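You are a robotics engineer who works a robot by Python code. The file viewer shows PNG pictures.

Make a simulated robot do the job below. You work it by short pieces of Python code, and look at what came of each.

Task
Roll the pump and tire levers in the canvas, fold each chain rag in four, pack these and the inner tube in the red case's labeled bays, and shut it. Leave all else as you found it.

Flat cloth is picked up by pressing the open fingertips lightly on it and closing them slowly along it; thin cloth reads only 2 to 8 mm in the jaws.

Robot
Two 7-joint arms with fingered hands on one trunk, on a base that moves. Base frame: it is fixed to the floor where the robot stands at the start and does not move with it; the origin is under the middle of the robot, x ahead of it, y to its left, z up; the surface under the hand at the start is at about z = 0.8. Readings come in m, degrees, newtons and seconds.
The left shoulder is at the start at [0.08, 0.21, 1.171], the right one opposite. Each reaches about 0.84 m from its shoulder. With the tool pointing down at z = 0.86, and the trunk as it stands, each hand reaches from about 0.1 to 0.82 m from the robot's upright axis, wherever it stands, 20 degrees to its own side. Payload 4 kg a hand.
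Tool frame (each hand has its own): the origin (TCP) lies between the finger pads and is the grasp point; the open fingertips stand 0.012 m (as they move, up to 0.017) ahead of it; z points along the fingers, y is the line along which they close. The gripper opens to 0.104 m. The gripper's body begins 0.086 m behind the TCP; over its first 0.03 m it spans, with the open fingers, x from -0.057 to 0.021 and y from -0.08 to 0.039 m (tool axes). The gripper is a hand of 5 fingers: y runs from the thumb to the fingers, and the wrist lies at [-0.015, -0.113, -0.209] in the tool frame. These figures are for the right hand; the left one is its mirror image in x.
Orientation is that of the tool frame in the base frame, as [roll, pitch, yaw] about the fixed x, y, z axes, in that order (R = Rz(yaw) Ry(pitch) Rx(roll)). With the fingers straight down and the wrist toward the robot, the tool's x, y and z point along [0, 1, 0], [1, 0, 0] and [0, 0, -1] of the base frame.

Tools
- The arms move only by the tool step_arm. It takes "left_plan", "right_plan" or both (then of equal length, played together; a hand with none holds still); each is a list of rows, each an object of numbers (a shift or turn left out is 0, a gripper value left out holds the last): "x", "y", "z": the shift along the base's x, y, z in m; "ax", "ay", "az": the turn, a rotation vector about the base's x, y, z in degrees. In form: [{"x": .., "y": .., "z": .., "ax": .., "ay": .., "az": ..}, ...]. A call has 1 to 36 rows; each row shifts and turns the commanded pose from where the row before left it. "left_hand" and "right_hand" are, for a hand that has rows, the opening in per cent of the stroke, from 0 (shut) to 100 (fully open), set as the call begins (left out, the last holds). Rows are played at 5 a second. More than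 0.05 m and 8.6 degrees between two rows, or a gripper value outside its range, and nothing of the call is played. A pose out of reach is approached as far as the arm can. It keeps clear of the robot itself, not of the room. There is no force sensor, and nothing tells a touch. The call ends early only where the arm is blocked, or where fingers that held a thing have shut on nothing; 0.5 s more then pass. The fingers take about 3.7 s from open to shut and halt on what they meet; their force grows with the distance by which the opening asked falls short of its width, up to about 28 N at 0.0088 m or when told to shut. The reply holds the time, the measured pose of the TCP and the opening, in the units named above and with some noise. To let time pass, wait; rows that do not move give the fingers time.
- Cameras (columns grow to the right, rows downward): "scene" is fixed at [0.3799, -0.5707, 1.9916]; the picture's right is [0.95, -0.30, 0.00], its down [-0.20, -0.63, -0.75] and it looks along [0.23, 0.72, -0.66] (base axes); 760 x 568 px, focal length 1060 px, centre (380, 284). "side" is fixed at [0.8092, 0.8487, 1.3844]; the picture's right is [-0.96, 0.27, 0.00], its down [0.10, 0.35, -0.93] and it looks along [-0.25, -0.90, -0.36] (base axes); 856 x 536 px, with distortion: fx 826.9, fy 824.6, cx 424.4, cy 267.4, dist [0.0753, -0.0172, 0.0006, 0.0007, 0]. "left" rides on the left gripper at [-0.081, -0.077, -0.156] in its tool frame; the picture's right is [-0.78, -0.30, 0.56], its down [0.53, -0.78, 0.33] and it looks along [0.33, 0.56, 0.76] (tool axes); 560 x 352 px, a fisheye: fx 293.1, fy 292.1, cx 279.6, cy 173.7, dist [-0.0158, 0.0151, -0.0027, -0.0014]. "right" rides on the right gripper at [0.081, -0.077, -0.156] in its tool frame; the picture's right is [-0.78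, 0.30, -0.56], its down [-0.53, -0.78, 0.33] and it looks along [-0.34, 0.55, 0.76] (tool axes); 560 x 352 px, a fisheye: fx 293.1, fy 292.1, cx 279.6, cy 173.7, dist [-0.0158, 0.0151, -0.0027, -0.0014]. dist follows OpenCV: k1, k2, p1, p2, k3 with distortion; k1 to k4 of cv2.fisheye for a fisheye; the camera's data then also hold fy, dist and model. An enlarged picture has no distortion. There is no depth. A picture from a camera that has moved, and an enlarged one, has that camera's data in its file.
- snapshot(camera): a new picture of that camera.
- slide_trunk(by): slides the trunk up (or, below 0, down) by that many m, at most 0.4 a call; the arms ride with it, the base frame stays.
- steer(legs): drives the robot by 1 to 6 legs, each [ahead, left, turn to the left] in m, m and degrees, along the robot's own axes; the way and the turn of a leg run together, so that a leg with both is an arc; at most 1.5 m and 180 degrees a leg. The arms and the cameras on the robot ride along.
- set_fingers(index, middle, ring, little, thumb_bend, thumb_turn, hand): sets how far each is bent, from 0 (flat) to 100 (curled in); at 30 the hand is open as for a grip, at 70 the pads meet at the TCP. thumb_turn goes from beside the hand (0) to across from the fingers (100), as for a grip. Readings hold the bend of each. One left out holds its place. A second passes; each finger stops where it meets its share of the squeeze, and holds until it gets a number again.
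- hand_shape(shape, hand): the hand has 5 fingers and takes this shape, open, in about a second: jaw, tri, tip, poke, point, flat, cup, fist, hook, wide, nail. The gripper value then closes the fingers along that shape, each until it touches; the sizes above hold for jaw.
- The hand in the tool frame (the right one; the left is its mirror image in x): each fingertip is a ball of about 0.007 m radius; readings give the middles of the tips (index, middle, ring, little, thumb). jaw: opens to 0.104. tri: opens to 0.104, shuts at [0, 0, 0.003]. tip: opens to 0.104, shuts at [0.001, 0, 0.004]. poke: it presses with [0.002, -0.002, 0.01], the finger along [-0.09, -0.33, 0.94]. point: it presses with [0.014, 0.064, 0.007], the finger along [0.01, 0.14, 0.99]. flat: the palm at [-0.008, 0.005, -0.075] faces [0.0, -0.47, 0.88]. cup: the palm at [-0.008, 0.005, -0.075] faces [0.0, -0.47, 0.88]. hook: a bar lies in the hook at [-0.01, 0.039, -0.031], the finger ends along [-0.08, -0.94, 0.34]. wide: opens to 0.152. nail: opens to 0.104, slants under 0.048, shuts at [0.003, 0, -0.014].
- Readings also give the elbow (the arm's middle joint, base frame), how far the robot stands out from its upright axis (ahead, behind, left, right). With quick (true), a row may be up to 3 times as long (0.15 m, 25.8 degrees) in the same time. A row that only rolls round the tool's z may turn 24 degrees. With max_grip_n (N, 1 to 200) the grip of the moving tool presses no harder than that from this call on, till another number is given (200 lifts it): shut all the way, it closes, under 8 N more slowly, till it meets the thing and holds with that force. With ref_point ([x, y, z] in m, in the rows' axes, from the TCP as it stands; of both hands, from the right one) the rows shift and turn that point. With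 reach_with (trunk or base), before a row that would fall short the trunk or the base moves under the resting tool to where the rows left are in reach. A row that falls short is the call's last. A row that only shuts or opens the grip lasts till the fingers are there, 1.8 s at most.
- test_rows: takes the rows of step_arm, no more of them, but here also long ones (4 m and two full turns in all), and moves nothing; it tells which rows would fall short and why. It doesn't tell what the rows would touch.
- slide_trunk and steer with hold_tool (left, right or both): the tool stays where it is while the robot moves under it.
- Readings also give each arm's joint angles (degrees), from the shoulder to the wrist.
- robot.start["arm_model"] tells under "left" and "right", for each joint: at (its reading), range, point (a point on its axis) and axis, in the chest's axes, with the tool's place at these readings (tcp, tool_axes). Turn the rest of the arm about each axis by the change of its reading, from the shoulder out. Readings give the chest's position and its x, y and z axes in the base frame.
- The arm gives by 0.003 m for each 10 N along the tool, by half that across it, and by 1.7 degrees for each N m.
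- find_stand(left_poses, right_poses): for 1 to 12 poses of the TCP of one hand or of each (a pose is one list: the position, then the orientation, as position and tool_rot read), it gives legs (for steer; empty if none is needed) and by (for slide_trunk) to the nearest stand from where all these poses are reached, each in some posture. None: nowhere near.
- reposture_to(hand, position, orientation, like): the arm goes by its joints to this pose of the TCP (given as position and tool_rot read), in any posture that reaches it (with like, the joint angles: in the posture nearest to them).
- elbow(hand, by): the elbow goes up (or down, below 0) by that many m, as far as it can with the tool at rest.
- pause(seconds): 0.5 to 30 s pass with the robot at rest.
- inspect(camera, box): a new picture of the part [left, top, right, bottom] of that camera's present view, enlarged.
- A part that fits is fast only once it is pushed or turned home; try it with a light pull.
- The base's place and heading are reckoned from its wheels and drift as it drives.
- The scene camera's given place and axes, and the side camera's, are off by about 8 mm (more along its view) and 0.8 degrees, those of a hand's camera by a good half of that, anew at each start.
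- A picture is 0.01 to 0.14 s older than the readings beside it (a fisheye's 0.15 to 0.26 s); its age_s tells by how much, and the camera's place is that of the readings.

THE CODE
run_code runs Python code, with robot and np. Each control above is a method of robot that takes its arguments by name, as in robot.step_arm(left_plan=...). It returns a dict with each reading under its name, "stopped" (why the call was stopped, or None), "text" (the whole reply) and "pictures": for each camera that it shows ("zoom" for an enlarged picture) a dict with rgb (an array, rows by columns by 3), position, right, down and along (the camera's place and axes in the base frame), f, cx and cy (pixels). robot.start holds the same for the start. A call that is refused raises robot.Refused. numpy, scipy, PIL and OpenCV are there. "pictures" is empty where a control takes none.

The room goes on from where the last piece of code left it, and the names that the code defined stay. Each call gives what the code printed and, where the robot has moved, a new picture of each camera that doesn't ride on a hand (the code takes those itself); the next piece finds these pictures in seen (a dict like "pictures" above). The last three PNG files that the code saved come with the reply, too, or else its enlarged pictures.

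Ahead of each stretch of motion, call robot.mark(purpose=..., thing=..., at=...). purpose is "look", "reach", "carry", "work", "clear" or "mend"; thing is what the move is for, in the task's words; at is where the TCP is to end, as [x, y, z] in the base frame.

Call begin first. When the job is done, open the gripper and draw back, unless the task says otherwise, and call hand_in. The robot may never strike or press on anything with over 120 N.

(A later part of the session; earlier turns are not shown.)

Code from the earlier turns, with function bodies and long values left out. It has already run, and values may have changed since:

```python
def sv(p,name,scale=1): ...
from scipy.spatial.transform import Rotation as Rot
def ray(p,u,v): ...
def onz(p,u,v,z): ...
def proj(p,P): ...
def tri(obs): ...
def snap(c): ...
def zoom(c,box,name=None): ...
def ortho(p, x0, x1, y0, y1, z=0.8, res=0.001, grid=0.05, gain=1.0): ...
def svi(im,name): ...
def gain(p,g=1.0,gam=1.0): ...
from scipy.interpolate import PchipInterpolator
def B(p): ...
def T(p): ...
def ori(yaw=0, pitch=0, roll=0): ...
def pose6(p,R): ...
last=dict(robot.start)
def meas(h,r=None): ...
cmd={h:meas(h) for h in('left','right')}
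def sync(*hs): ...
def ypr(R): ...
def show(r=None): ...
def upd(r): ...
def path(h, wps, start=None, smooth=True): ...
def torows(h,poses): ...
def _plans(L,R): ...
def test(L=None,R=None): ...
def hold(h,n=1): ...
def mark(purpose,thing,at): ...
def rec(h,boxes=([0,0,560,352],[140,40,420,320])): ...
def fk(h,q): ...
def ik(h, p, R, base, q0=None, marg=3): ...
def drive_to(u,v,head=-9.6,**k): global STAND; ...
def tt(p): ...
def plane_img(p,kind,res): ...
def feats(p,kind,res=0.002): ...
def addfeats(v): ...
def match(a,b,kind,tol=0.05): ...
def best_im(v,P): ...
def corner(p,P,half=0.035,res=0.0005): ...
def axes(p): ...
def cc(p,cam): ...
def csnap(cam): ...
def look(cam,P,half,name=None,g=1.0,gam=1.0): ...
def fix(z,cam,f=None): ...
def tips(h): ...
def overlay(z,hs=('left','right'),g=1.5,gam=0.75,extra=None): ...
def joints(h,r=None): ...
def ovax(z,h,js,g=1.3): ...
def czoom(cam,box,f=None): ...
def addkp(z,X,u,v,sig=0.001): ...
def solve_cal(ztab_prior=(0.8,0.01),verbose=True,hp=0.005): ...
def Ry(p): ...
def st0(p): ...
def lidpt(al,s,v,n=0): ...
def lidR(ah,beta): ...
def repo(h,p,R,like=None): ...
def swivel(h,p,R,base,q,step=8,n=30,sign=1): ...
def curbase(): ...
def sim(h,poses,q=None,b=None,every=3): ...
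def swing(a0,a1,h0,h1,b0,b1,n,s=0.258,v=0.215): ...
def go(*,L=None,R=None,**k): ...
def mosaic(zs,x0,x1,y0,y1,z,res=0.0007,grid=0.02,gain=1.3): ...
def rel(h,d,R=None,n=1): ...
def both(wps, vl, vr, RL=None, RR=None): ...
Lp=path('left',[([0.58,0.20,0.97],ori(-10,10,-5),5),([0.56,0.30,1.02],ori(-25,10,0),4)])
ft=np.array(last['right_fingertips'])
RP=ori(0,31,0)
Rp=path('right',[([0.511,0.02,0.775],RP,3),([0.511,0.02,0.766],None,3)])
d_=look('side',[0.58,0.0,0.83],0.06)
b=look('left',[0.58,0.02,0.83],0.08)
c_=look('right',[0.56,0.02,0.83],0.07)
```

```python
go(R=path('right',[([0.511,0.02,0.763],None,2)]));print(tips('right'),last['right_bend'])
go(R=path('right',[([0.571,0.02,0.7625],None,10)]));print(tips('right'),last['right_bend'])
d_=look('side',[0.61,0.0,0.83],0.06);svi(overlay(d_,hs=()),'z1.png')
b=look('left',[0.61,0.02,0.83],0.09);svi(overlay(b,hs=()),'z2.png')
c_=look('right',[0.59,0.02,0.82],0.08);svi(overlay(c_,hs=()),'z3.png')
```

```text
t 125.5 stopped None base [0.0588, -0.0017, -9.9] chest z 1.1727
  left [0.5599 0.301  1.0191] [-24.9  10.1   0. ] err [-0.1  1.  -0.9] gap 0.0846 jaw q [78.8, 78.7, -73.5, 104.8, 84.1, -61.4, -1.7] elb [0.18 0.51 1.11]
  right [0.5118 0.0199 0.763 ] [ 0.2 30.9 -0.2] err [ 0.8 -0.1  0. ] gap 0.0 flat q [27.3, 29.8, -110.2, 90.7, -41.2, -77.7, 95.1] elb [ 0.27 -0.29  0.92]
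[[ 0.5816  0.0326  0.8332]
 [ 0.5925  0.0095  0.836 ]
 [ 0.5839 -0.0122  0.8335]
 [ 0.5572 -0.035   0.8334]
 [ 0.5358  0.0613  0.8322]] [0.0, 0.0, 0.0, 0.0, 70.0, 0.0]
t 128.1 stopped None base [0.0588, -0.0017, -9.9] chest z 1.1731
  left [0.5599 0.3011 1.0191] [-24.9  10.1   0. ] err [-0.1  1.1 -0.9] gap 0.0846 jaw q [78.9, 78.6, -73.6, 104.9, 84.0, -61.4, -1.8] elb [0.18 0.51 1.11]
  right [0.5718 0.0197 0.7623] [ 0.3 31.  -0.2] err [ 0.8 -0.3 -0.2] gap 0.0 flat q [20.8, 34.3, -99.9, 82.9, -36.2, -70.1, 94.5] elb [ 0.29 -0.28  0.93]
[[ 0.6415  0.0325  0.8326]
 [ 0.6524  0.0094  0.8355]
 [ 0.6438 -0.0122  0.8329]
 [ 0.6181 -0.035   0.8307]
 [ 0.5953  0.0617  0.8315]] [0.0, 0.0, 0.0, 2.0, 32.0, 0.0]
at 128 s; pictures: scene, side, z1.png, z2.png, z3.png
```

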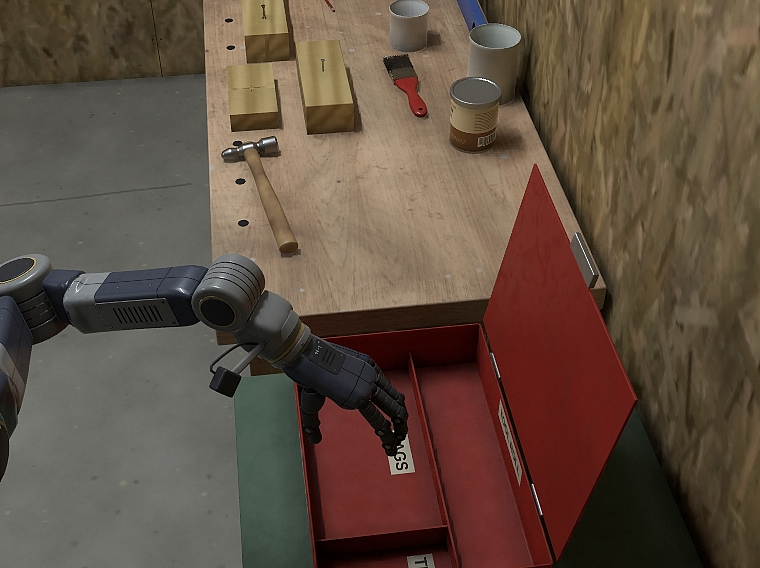

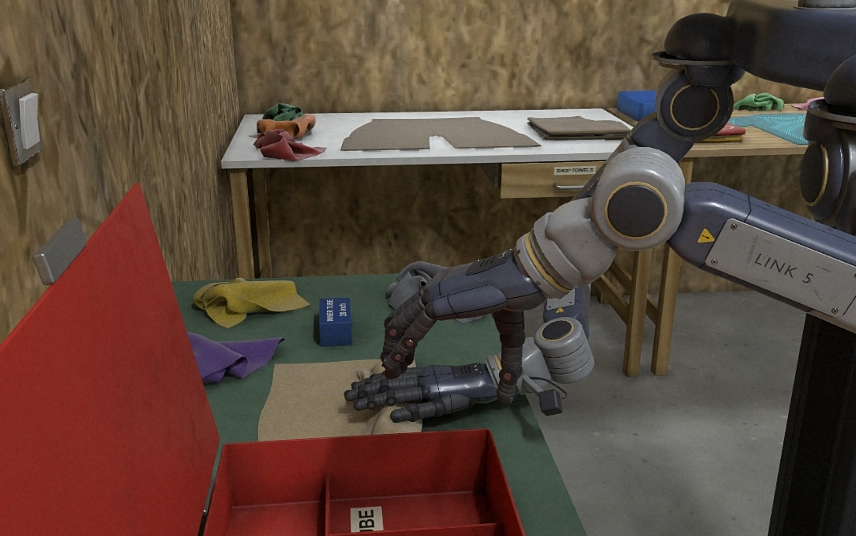

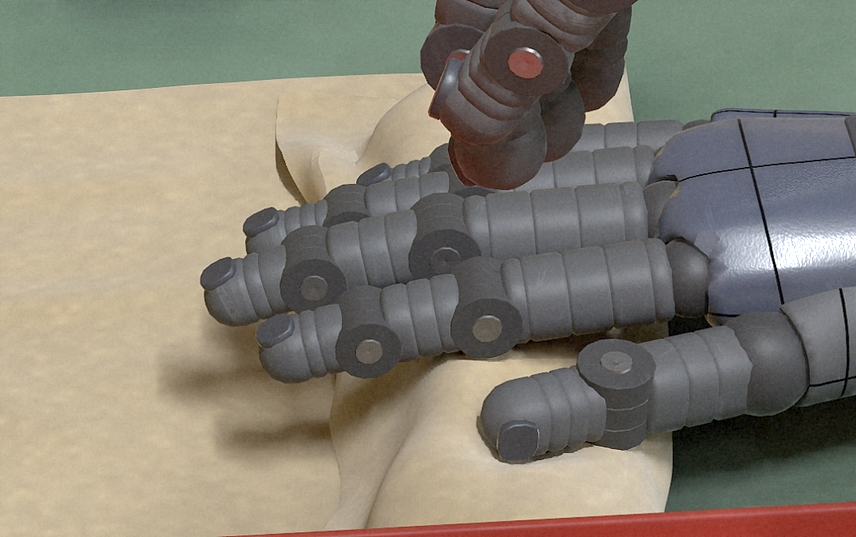

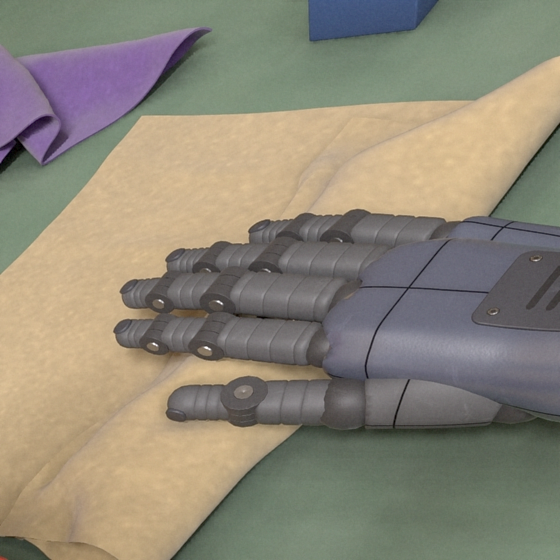

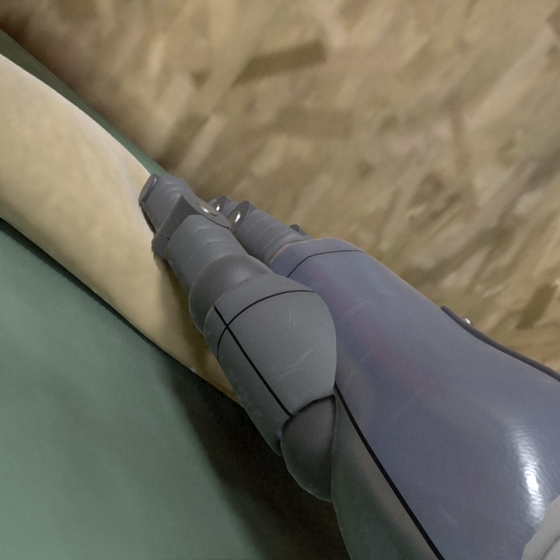

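```python
b=look('left',[0.61,0.10,0.815],0.06,'z1.png',1.4,0.9)
b2=look('left',[0.61,0.02,0.82],0.17);d2=look('side',[0.61,0.0,0.82],0.11)
svi(mosaic([b2,d2],0.52,0.70,-0.18,0.22,0.81,res=0.0005),'z3.png')
```

```text
at 128 s; pictures: z1.png, z3.png
```

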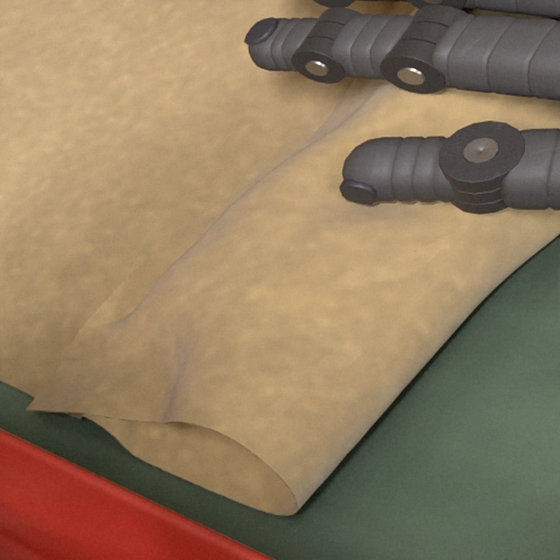

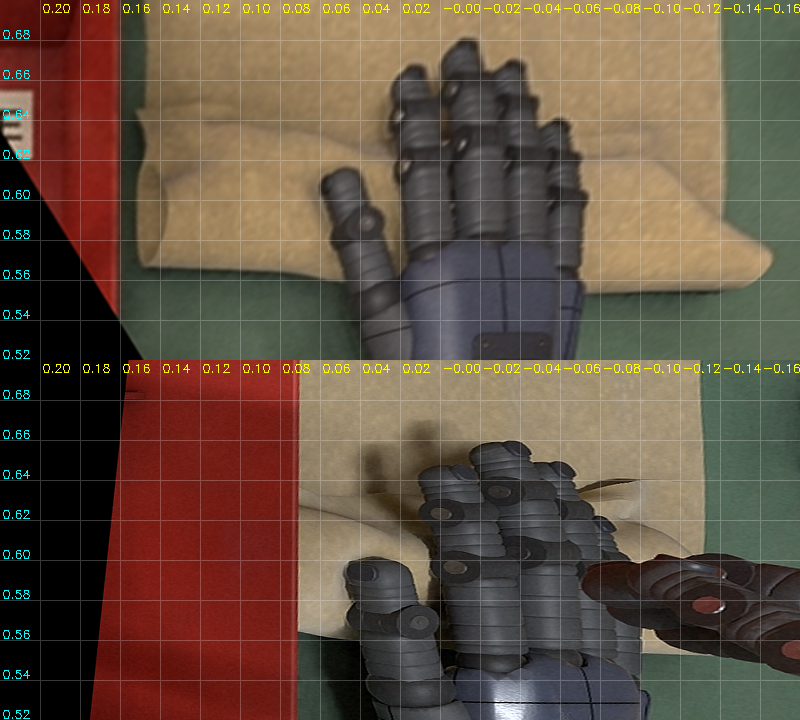

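```python
mark('mend','canvas',[0.547,0.02,0.7605])
go(R=path('right',[([0.571,0.02,0.7600],None,2),([0.547,0.02,0.7605],None,5)]));print(tips('right'))
d_=look('side',[0.61,0.0,0.82],0.05,'z2.png',1.5,0.8)
b=look('left',[0.60,0.08,0.815],0.07,'z1.png',1.4,0.9)
b2=look('left',[0.61,0.02,0.82],0.17);d2=look('side',[0.61,0.0,0.82],0.11)
svi(mosaic([b2,d2],0.52,0.70,-0.18,0.22,0.81,res=0.0005),'z3.png')
```

```text
t 130.4 stopped None base [0.0589, -0.0017, -9.9] chest z 1.1732
  left [0.5597 0.301  1.0192] [-24.9  10.1   0. ] err [-0.3  1.  -0.8] gap 0.0846 jaw q [78.9, 78.6, -73.6, 104.8, 84.0, -61.4, -1.8] elb [0.18 0.51 1.11]
  right [0.5471 0.02   0.761 ] [ 0.3 31.1 -0.3] err [0.1 0.  0.5] gap 0.0 flat q [23.6, 31.7, -103.5, 85.9, -38.9, -72.8, 94.4] elb [ 0.28 -0.29  0.92]
[[ 0.6167  0.033   0.8314]
 [ 0.6276  0.0098  0.8343]
 [ 0.619  -0.0118  0.8318]
 [ 0.5943 -0.0342  0.8326]
 [ 0.5709  0.0608  0.8302]]
at 130 s; pictures: scene, side, z2.png, z1.png, z3.png
```

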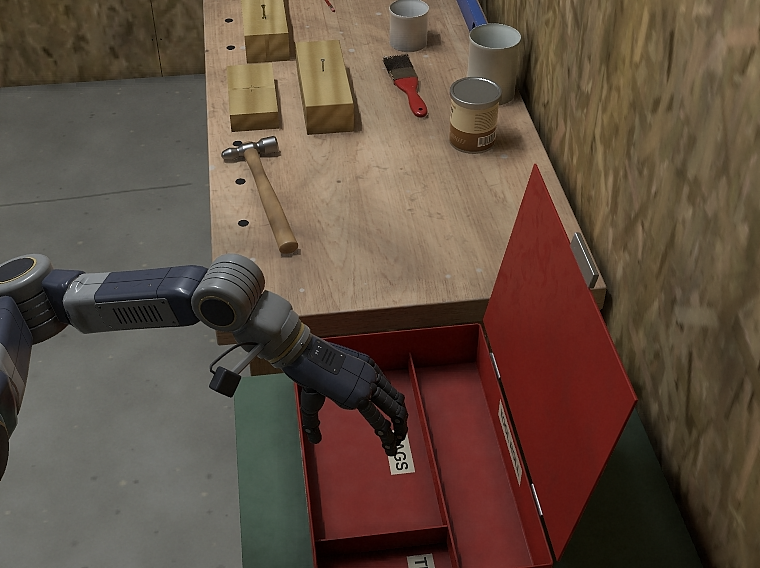

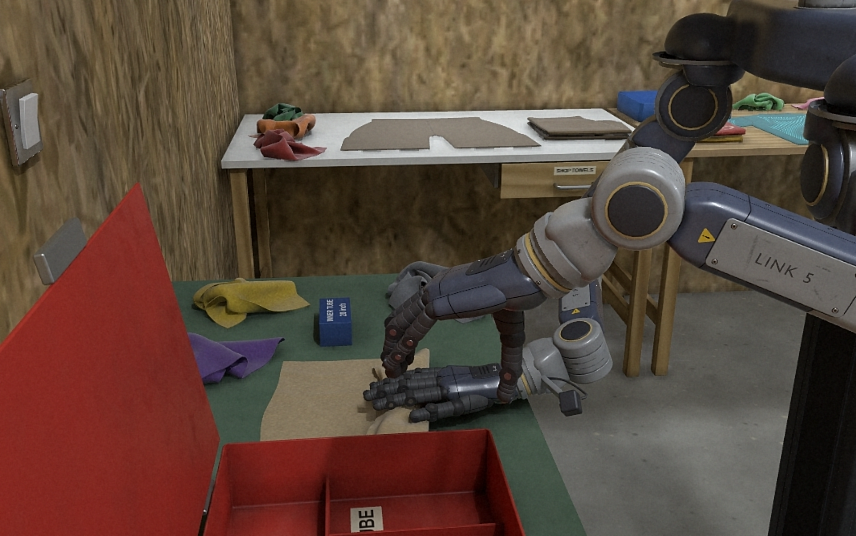

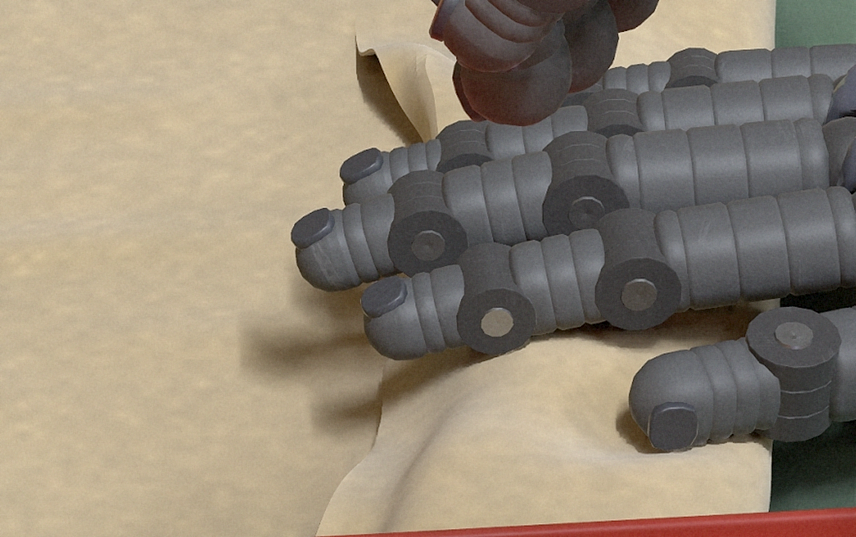

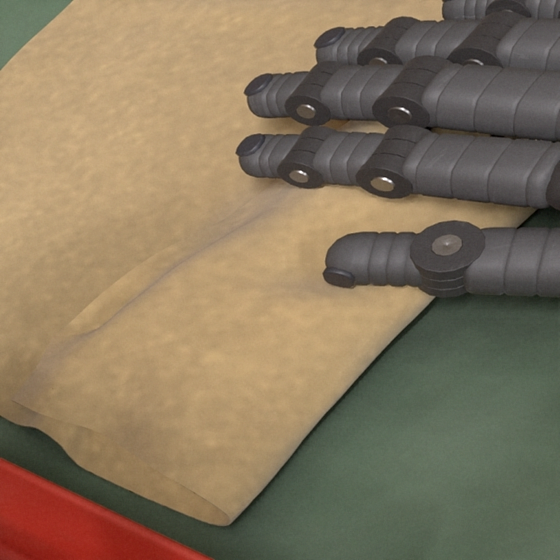

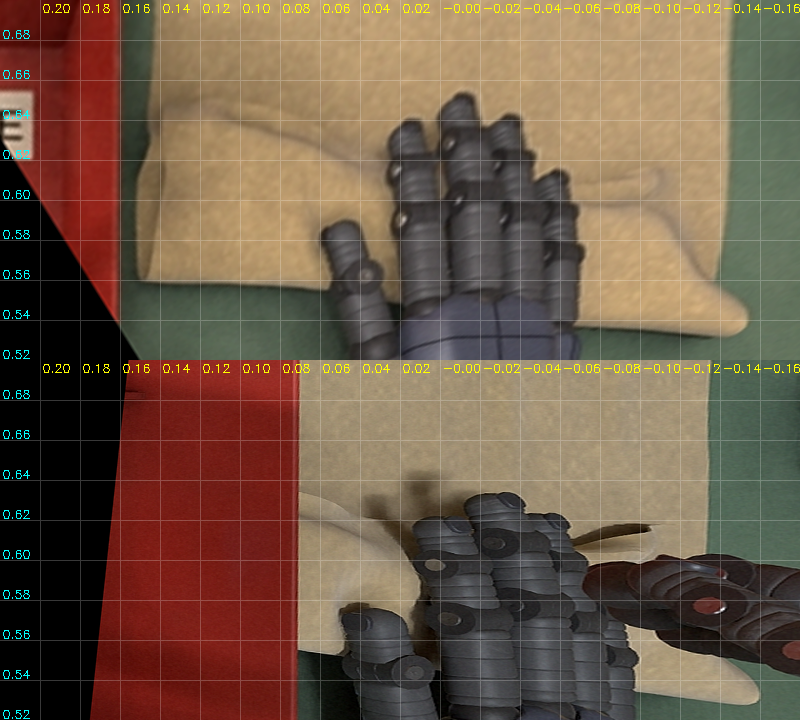

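```python
mark('mend','canvas',[0.58,0.02,0.761])
go(R=path('right',[([0.580,0.02,0.761],None,6)]),quiet=True)
mark('reach','canvas',[0.60,-0.07,0.82])
go(R=path('right',[([0.580,0.02,0.785],None,2),([0.59,-0.04,0.86],ori(0,15,5),4)]),quiet=True)
upd(robot.hand_shape(shape='jaw',hand='right'))
go(L=path('left',[([0.59,0.17,0.96],ori(-5,5,-8),5),([0.61,0.092,0.885],ori(0,0,-11),4)]),R=path('right',[([0.60,-0.07,0.885],ori(0,0,11),9)]),lh=50,rh=50)
b2=look('left',[0.6,0.0,0.82],0.2,'z1.png',1.3,0.8);c2=look('right',[0.6,0.0,0.82],0.2)
svi(mosaic([b2,c2],0.52,0.70,-0.18,0.22,0.82,res=0.0005),'z3.png')
d_=look('side',[0.61,0.0,0.82],0.07,'z2.png',1.4,0.8)
```

```text
t 137.2 stopped None base [0.0588, -0.0017, -9.9] chest z 1.173
  left [0.6099 0.0919 0.8847] [ -0.2  -0.1 -10.8] err [-0.1 -0.1 -0.3] gap 0.0518 jaw q [38.8, 68.6, -88.5, 95.9, 41.6, -65.7, 65.0] elb [0.34 0.4  1.06]
  right [ 0.5997 -0.0707  0.8854] [ 0.3  0.  11.1] err [-0.3 -0.7  0.4] gap 0.0521 jaw q [35.4, 53.8, -74.8, 97.6, 31.5, -75.4, 54.6] elb [ 0.32 -0.36  0.99]
at 137 s; pictures: scene, side, z1.png, z3.png, z2.png
```

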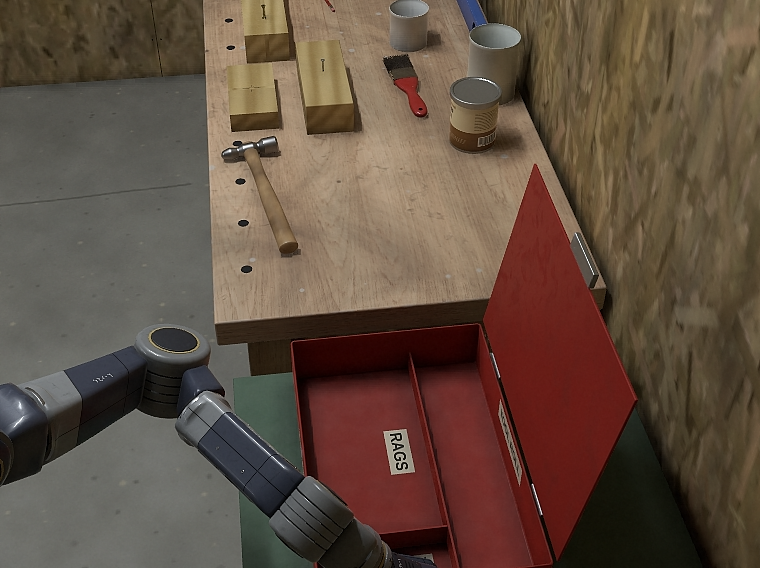

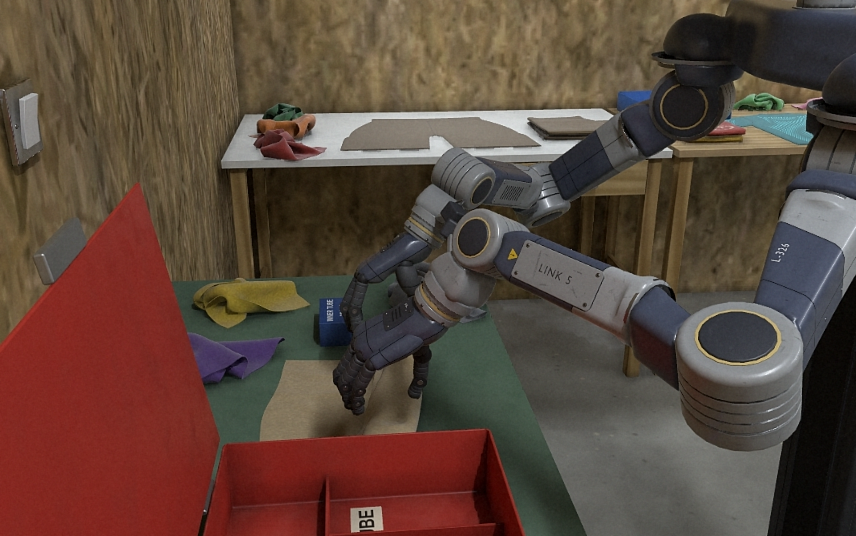

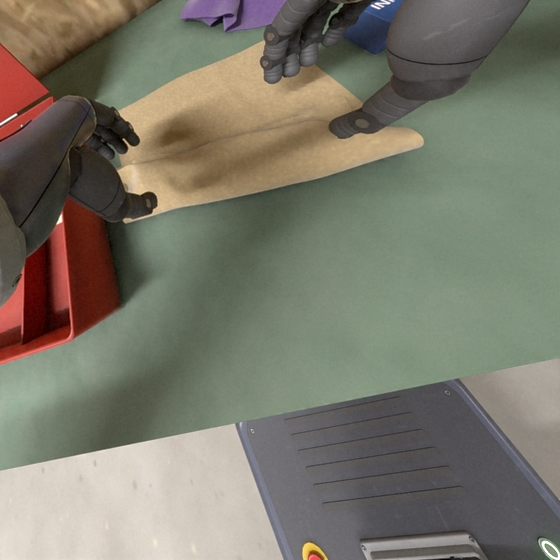

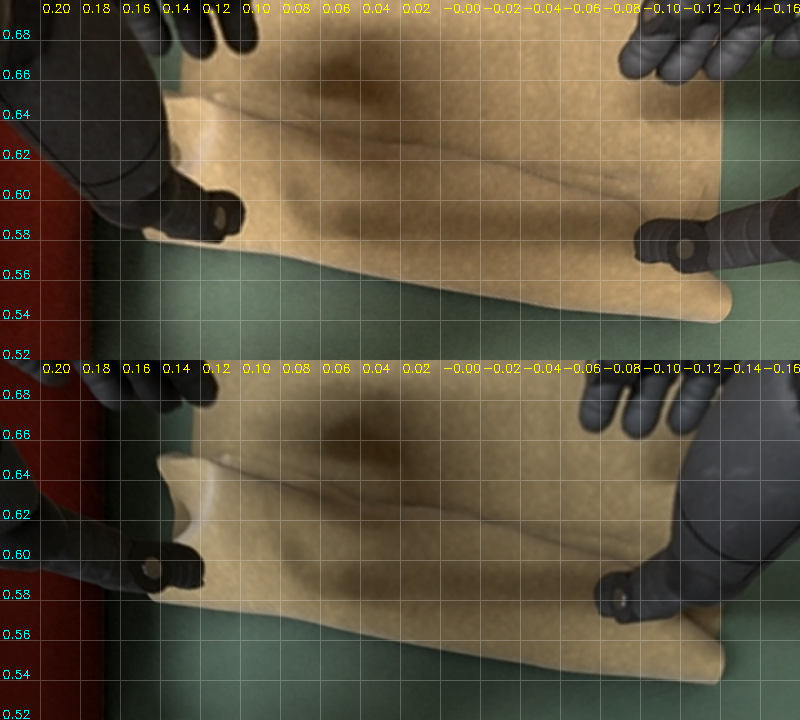

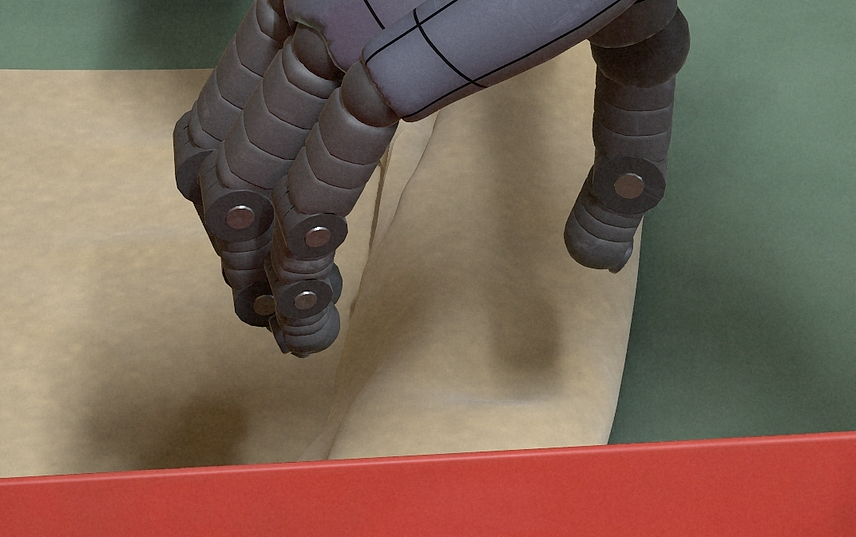

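```python
b3=look('left',[0.70,0.0,0.80],0.2);c3=look('right',[0.70,0.0,0.80],0.2)
svi(mosaic([b3,c3],0.62,0.80,-0.18,0.22,0.801,res=0.0005),'z3.png')
mark('reach','pump in the canvas',[0.625,0.093,0.817])
RLg=ori(-12,6,-10);RRg=ori(-8,6,10)
go(L=path('left',[([0.625,0.093,0.845],RLg,4),([0.625,0.093,0.817],None,4)]),R=path('right',[([0.588,-0.072,0.845],RRg,4),([0.588,-0.072,0.817],None,4)]),lh=45,rh=45)
go(L=hold('left',1),R=hold('right',1),lh=0,rh=0,max_grip_n=10);print(tips('left'),tips('right'))
b=look('left',[0.59,-0.06,0.82],0.07,'z1.png',1.4,0.9);c_=look('right',[0.62,0.08,0.82],0.07,'z2.png',1.4,0.9)
```

```text
t 139.1 stopped None base [0.0588, -0.0017, -9.9] chest z 1.1727
  left [0.6252 0.0925 0.8166] [-11.9   6.  -10.1] err [ 0.2 -0.5 -0.4] gap 0.0471 jaw q [42.3, 61.4, -96.2, 88.7, 35.2, -46.3, 53.6] elb [0.32 0.41 1.03]
  right [ 0.5879 -0.0728  0.817 ] [-7.8  6.1 10. ] err [-0.1 -0.8  0. ] gap 0.0462 jaw q [39.1, 42.8, -86.6, 97.9, 8.2, -70.6, 69.1] elb [ 0.28 -0.35  0.95]
t 142.1 stopped None base [0.0588, -0.0017, -9.9] chest z 1.1727
  left [0.6252 0.093  0.8178] [-11.9   6.  -10. ] err [ 0.2 -0.   0.8] gap 0.0214 jaw q [42.4, 61.5, -96.2, 88.7, 35.4, -46.3, 53.4] elb [0.32 0.41 1.03]
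  right [ 0.5879 -0.0726  0.8164] [-7.9  6.2  9.9] err [-0.1 -0.6 -0.6] gap 0.0158 jaw q [38.9, 42.7, -86.6, 97.8, 8.0, -70.5, 69.2] elb [ 0.28 -0.35  0.95]
[[0.6406 0.0829 0.8161]
 [0.645  0.1001 0.8125]
 [0.6398 0.1191 0.8139]
 [0.6447 0.1345 0.8237]
 [0.6015 0.0979 0.8111]] [[ 0.6052 -0.0679  0.8143]
 [ 0.599  -0.0847  0.8105]
 [ 0.5908 -0.1002  0.8114]
 [ 0.5884 -0.1185  0.8211]
 [ 0.5633 -0.0671  0.8101]]
at 143 s; pictures: scene, side, z3.png, z1.png, z2.png
```

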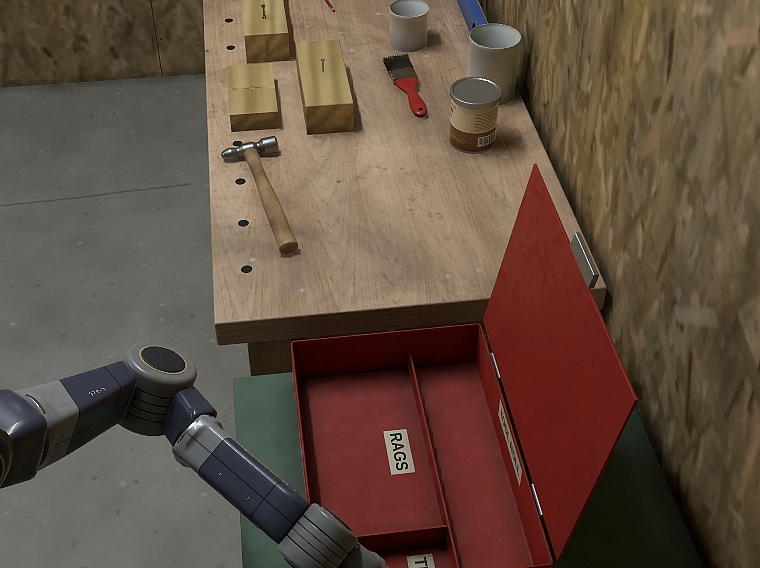

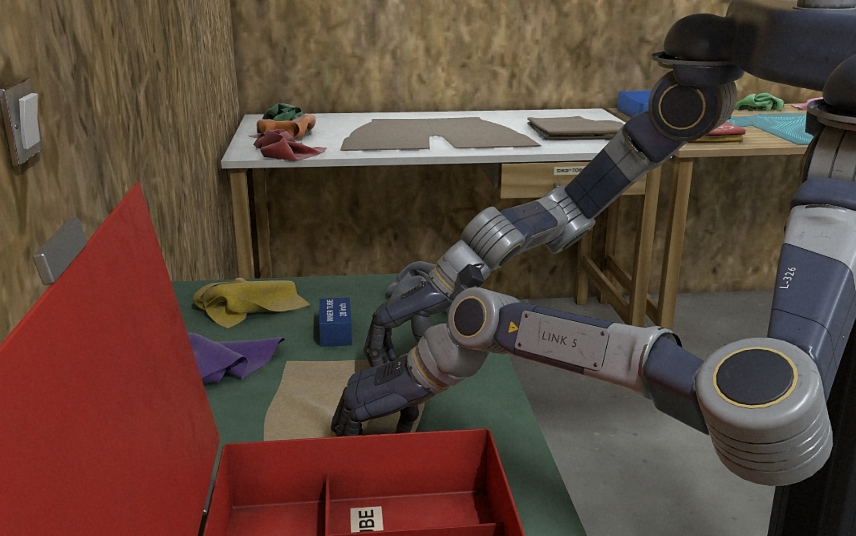

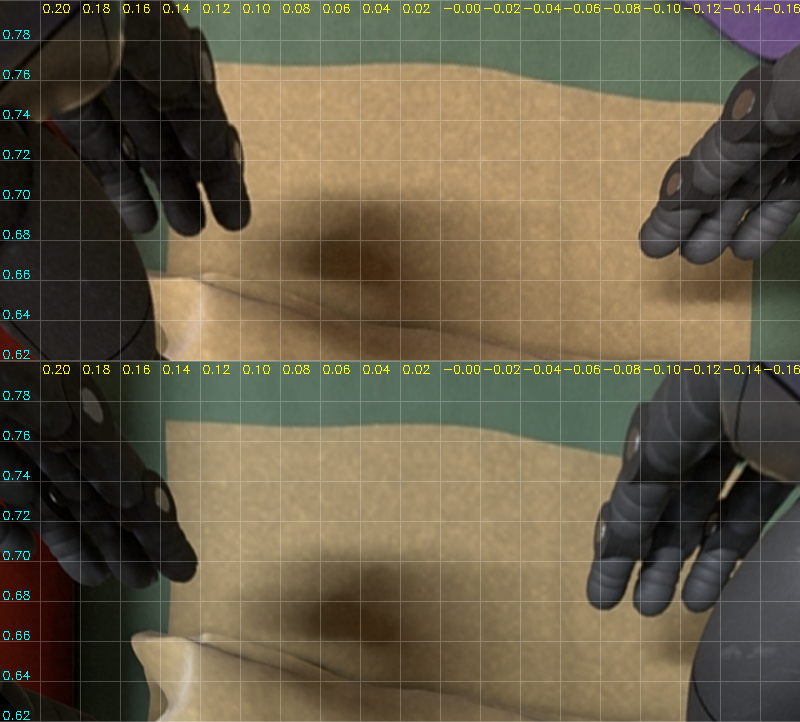

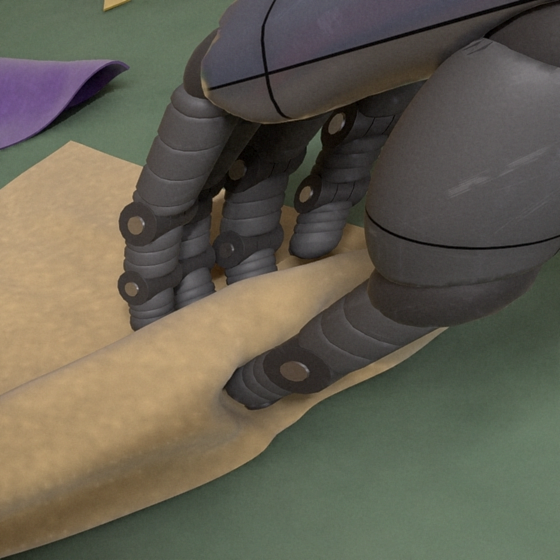

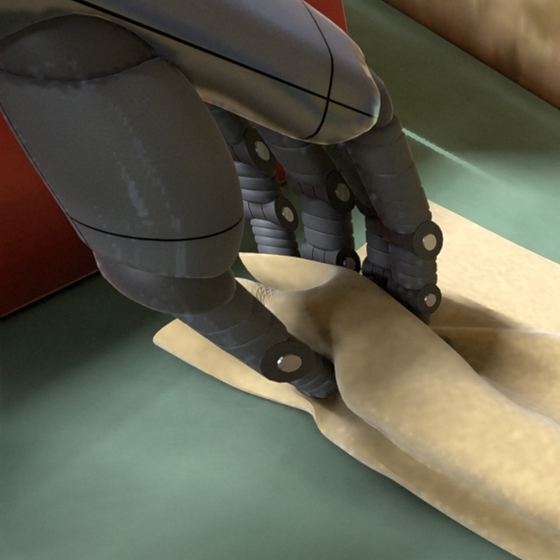

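```python
G0={h:cmd[h] for h in('left','right')}
C0=np.array([0.603,0.0135,0.8135]);AX0=np.array([0.0375,0.163,0]);AX0/=np.linalg.norm(AX0)
def rigid(C,dyaw,dpitch):
    Rm=Rot.from_euler('z',dyaw,degrees=True).as_matrix()@Rot.from_rotvec(-AX0*np.radians(dpitch)).as_matrix()
    return {h:(np.array(C)+Rm@(G0[h][0]-C0),Rm@G0[h][1]) for h in G0}
def rigidpath(keys,k0):
    ks=np.array([k0]+[k[:5] for k in keys],float);ts=np.r_[0,np.cumsum([k[5] for k in keys])]
    K=PchipInterpolator(ts,ks)(np.arange(1,ts[-1]+1)) if len(keys)>1 else np.array([ks[0]+(ks[1]-ks[0])*t/ts[-1] for t in range(1,ts[-1]+1)])
    P=[rigid(k[:3],k[3],k[4]) for k in K]
    return dict(L=[p['left'] for p in P],R=[p['right'] for p in P])
mark('work','canvas',[0.58,0.095,0.835])
K1=[0.572,0.0135,0.832,7,0]
go(**rigidpath([[0.598,0.0135,0.819,1.5,0,2],[0.580,0.0135,0.823,6,0,4],K1+[3]],[*C0,0,0]))
b=look('left',[0.57,-0.03,0.82],0.09,'z1.png',1.4,0.9);c_=look('right',[0.58,0.06,0.82],0.09,'z2.png',1.4,0.9)
d_=look('side',[0.60,0.0,0.82],0.06,'z3.png',1.5,0.8)
```

```text
t 144.7 stopped None base [0.0588, -0.0017, -9.9] chest z 1.1723
  left [0.5841 0.0954 0.8351] [ -5.1   6.2 -10. ] err [-0.1  0.4 -0.4] gap 0.0205 jaw q [46.9, 57.8, -96.9, 101.1, 24.9, -58.1, 64.5] elb [0.3  0.41 1.01]
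  right [ 0.5672 -0.0735  0.8349] [-1.   6.1  9.8] err [-0.3 -0.3 -0.6] gap 0.0155 jaw q [44.6, 43.9, -88.8, 104.1, 13.3, -69.6, 62.0] elb [ 0.27 -0.37  0.96]
at 145 s; pictures: scene, side, z1.png, z2.png, z3.png
```

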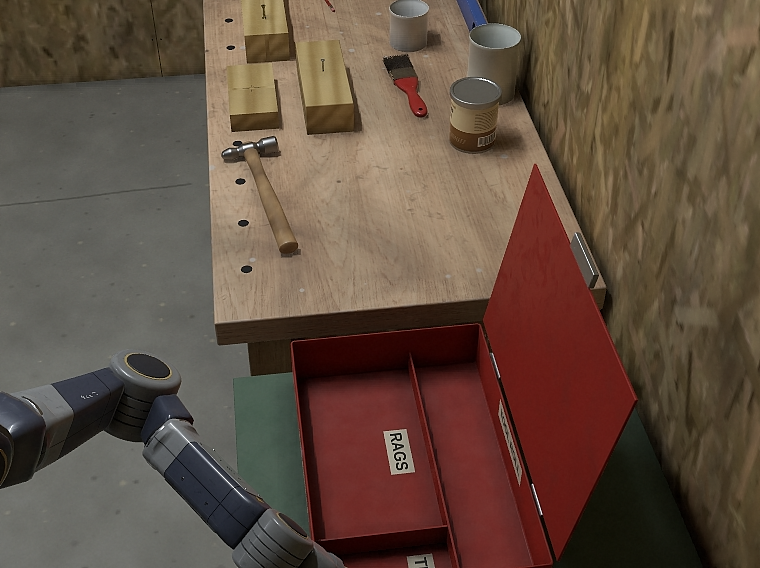

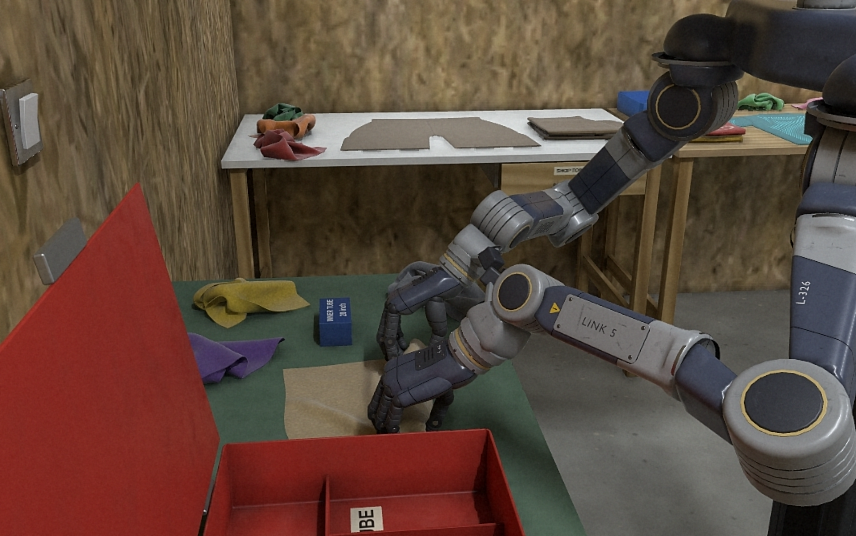

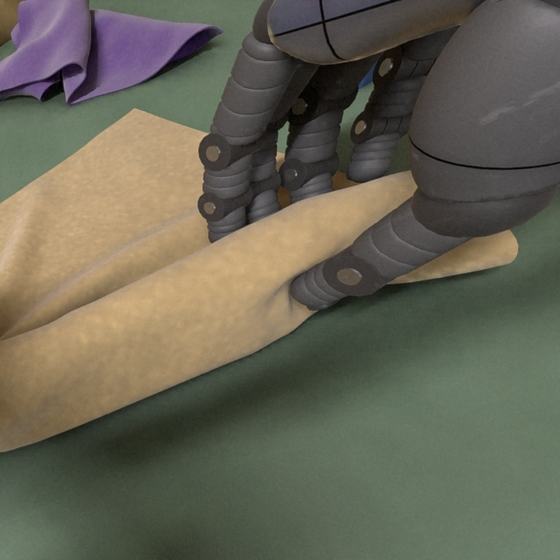

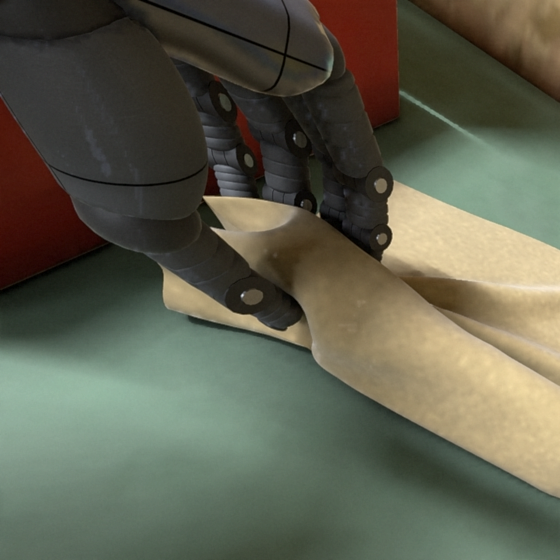

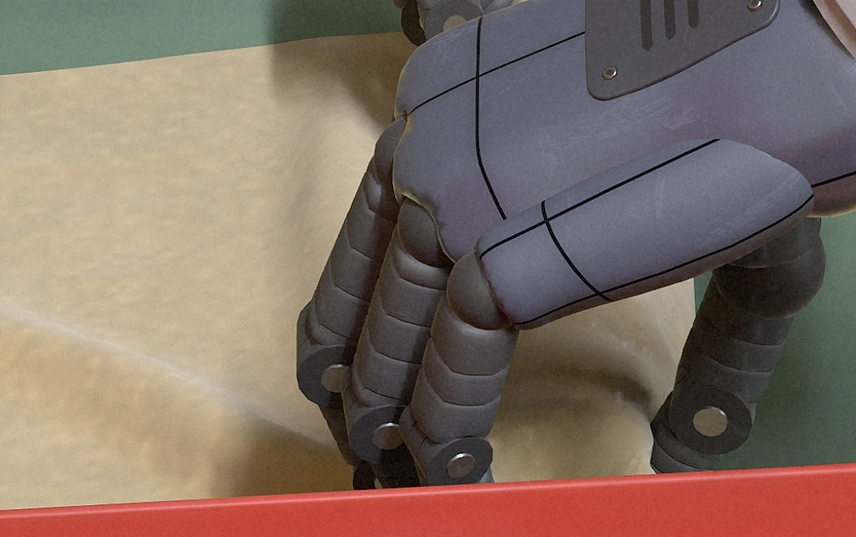

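```python
b3=look('left',[0.66,0.0,0.80],0.2);c3=look('right',[0.66,0.0,0.80],0.2)
svi(mosaic([b3,c3],0.52,0.78,-0.18,0.22,0.801,res=0.0006),'z3.png')
c_=look('right',[0.61,0.06,0.81],0.05,'z2.png',1.5,0.8);b=look('left',[0.60,-0.02,0.81],0.06,'z1.png',1.5,0.8)
print(tips('left'))
```

```text
[[0.6006 0.0873 0.8335]
 [0.6043 0.103  0.8296]
 [0.5955 0.1231 0.8313]
 [0.5977 0.1386 0.8404]
 [0.5592 0.0966 0.8294]]
at 145 s; pictures: z3.png, z2.png, z1.png
```

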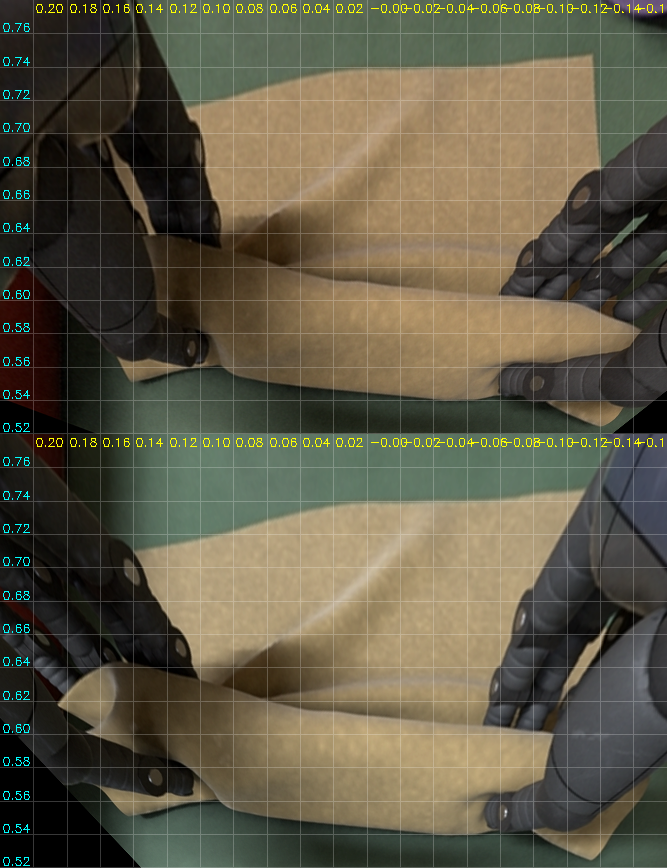

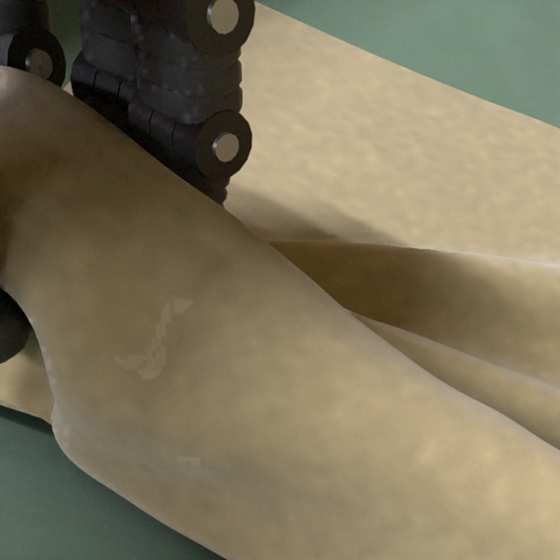

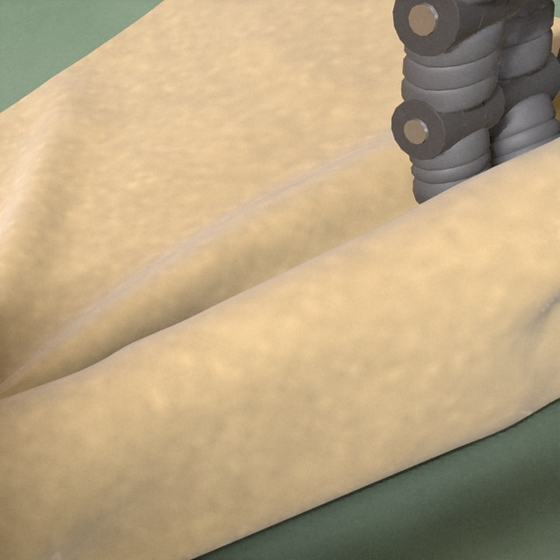

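```python
mark('mend','canvas',[0.67,0.10,0.83])
go(R=hold('right',1),rh=0,max_grip_n=22,quiet=True)
go(L=hold('left',1),lh=45,quiet=True)
go(L=path('left',[([0.590,0.105,0.87],None,3),([0.66,0.105,0.87],ori(0,0,-6),4)]))
b3=look('left',[0.66,0.0,0.80],0.2);c3=look('right',[0.66,0.0,0.80],0.2)
svi(mosaic([b3,c3],0.52,0.78,-0.18,0.22,0.801,res=0.0006),'z3.png')
c_=look('right',[0.59,0.08,0.82],0.08,'z2.png',1.5,0.8);d_=look('side',[0.60,0.0,0.82],0.06,'z1.png',1.5,0.8)
```

```text
t 148.9 stopped None base [0.0588, -0.0017, -9.9] chest z 1.1725
  left [0.6603 0.1048 0.8705] [-0.3  0.1 -6.1] err [ 0.3 -0.2  0.5] gap 0.0462 jaw q [32.7, 69.3, -86.2, 83.0, 42.2, -63.6, 57.5] elb [0.36 0.38 1.06]
  right [ 0.5671 -0.0735  0.8349] [-1.   6.   9.7] err [-0.4 -0.3 -0.6] gap 0.0077 jaw q [44.5, 43.9, -88.9, 104.1, 13.2, -69.7, 62.0] elb [ 0.27 -0.36  0.96]
at 149 s; pictures: scene, side, z3.png, z2.png, z1.png
```

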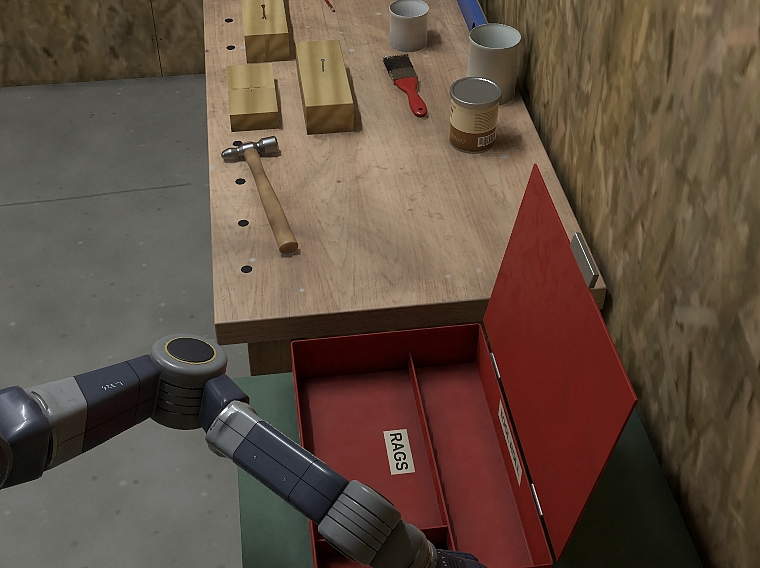

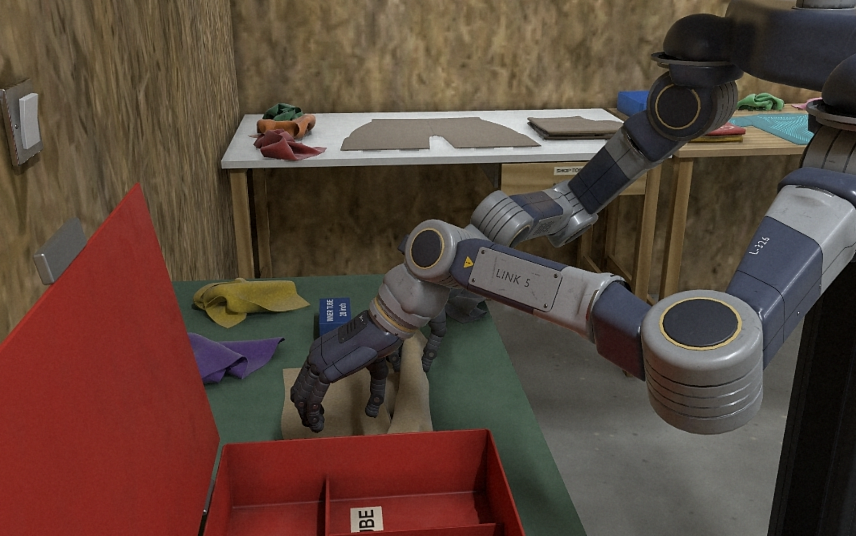

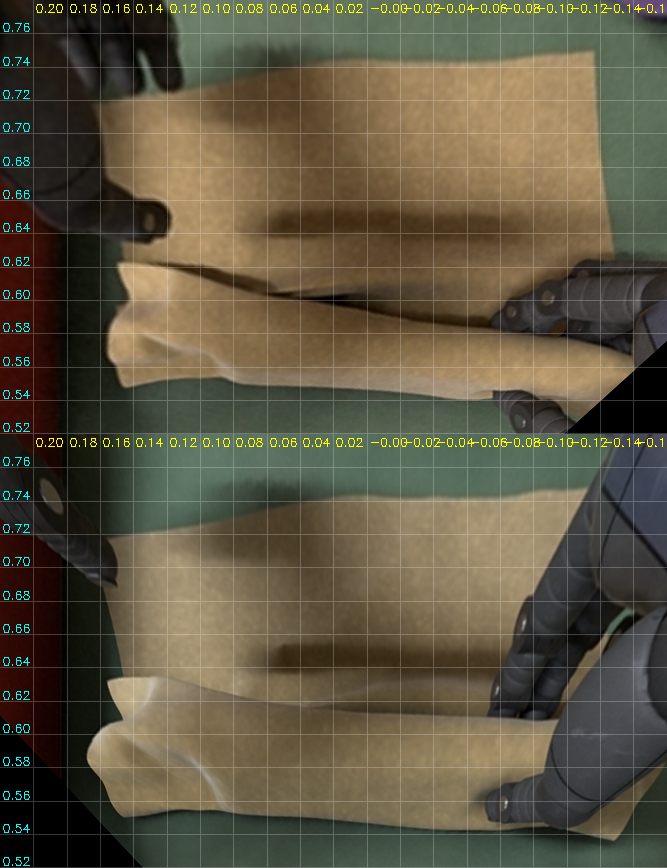

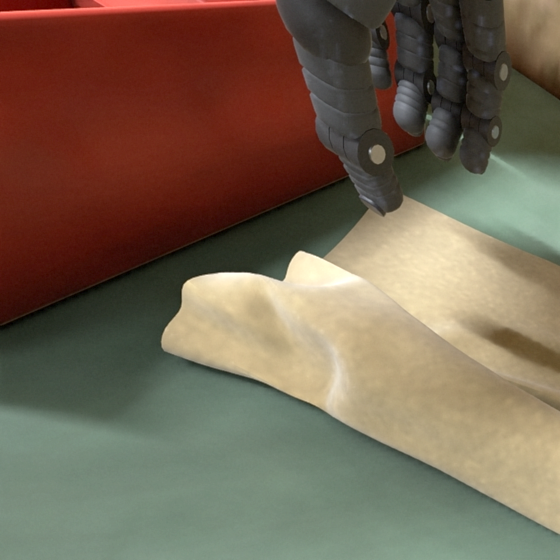

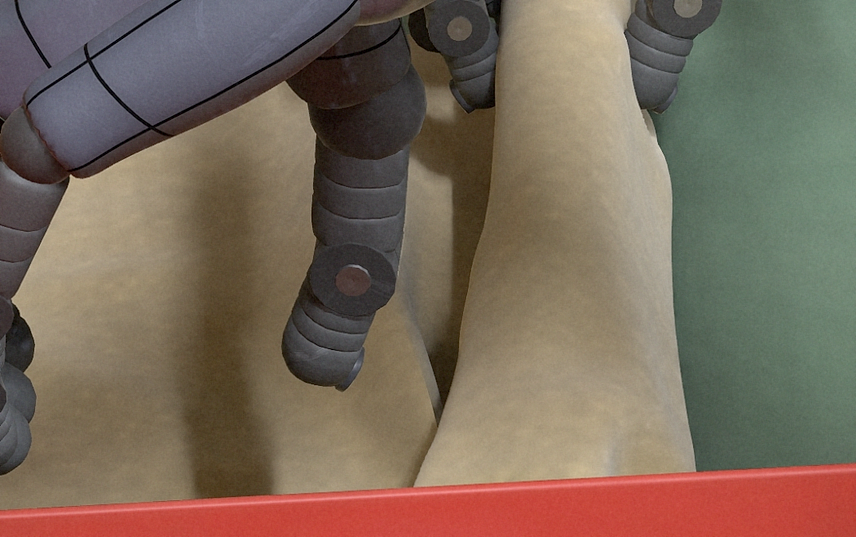

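```python
Rd_=ori(0,-8,-2)
go(L=path('left',[([0.668,0.100,0.835],Rd_,3),([0.668,0.100,0.8158],None,3)]));print(tips('left'))
go(L=path('left',[([0.713,0.094,0.8158],None,7)]),quiet=True)
b3=look('left',[0.66,0.0,0.80],0.2);c3=look('right',[0.66,0.0,0.80],0.2)
svi(mosaic([b3,c3],0.52,0.80,-0.18,0.22,0.801,res=0.0006),'z3.png')
c_=look('right',[0.59,0.08,0.82],0.08,'z2.png',1.5,0.8);d_=look('left',[0.59,0.02,0.82],0.1,'z1.png',1.5,0.8);print(tips('right'))
```

```text
t 150.4 stopped None base [0.0588, -0.0017, -9.9] chest z 1.1719
  left [0.6685 0.0998 0.8167] [ 0.2 -7.9 -1.9] err [ 0.5 -0.2  0.9] gap 0.0462 jaw q [24.3, 68.4, -87.3, 68.9, 47.5, -63.7, 51.9] elb [0.38 0.35 1.06]
  right [ 0.5673 -0.0737  0.8346] [-1.   6.   9.8] err [-0.2 -0.5 -0.9] gap 0.0077 jaw q [44.5, 44.0, -88.8, 104.2, 13.3, -69.8, 62.0] elb [ 0.27 -0.36  0.96]
[[0.6989 0.0936 0.8082]
 [0.6979 0.1104 0.8088]
 [0.6985 0.1281 0.812 ]
 [0.702  0.1434 0.8231]
 [0.6363 0.0989 0.8182]]
[[ 0.5823 -0.0687  0.8324]
 [ 0.5799 -0.0841  0.8273]
 [ 0.5689 -0.1016  0.8295]
 [ 0.5698 -0.1181  0.8398]
 [ 0.5458 -0.0711  0.8286]]
at 152 s; pictures: scene, side, z3.png, z2.png, z1.png
```

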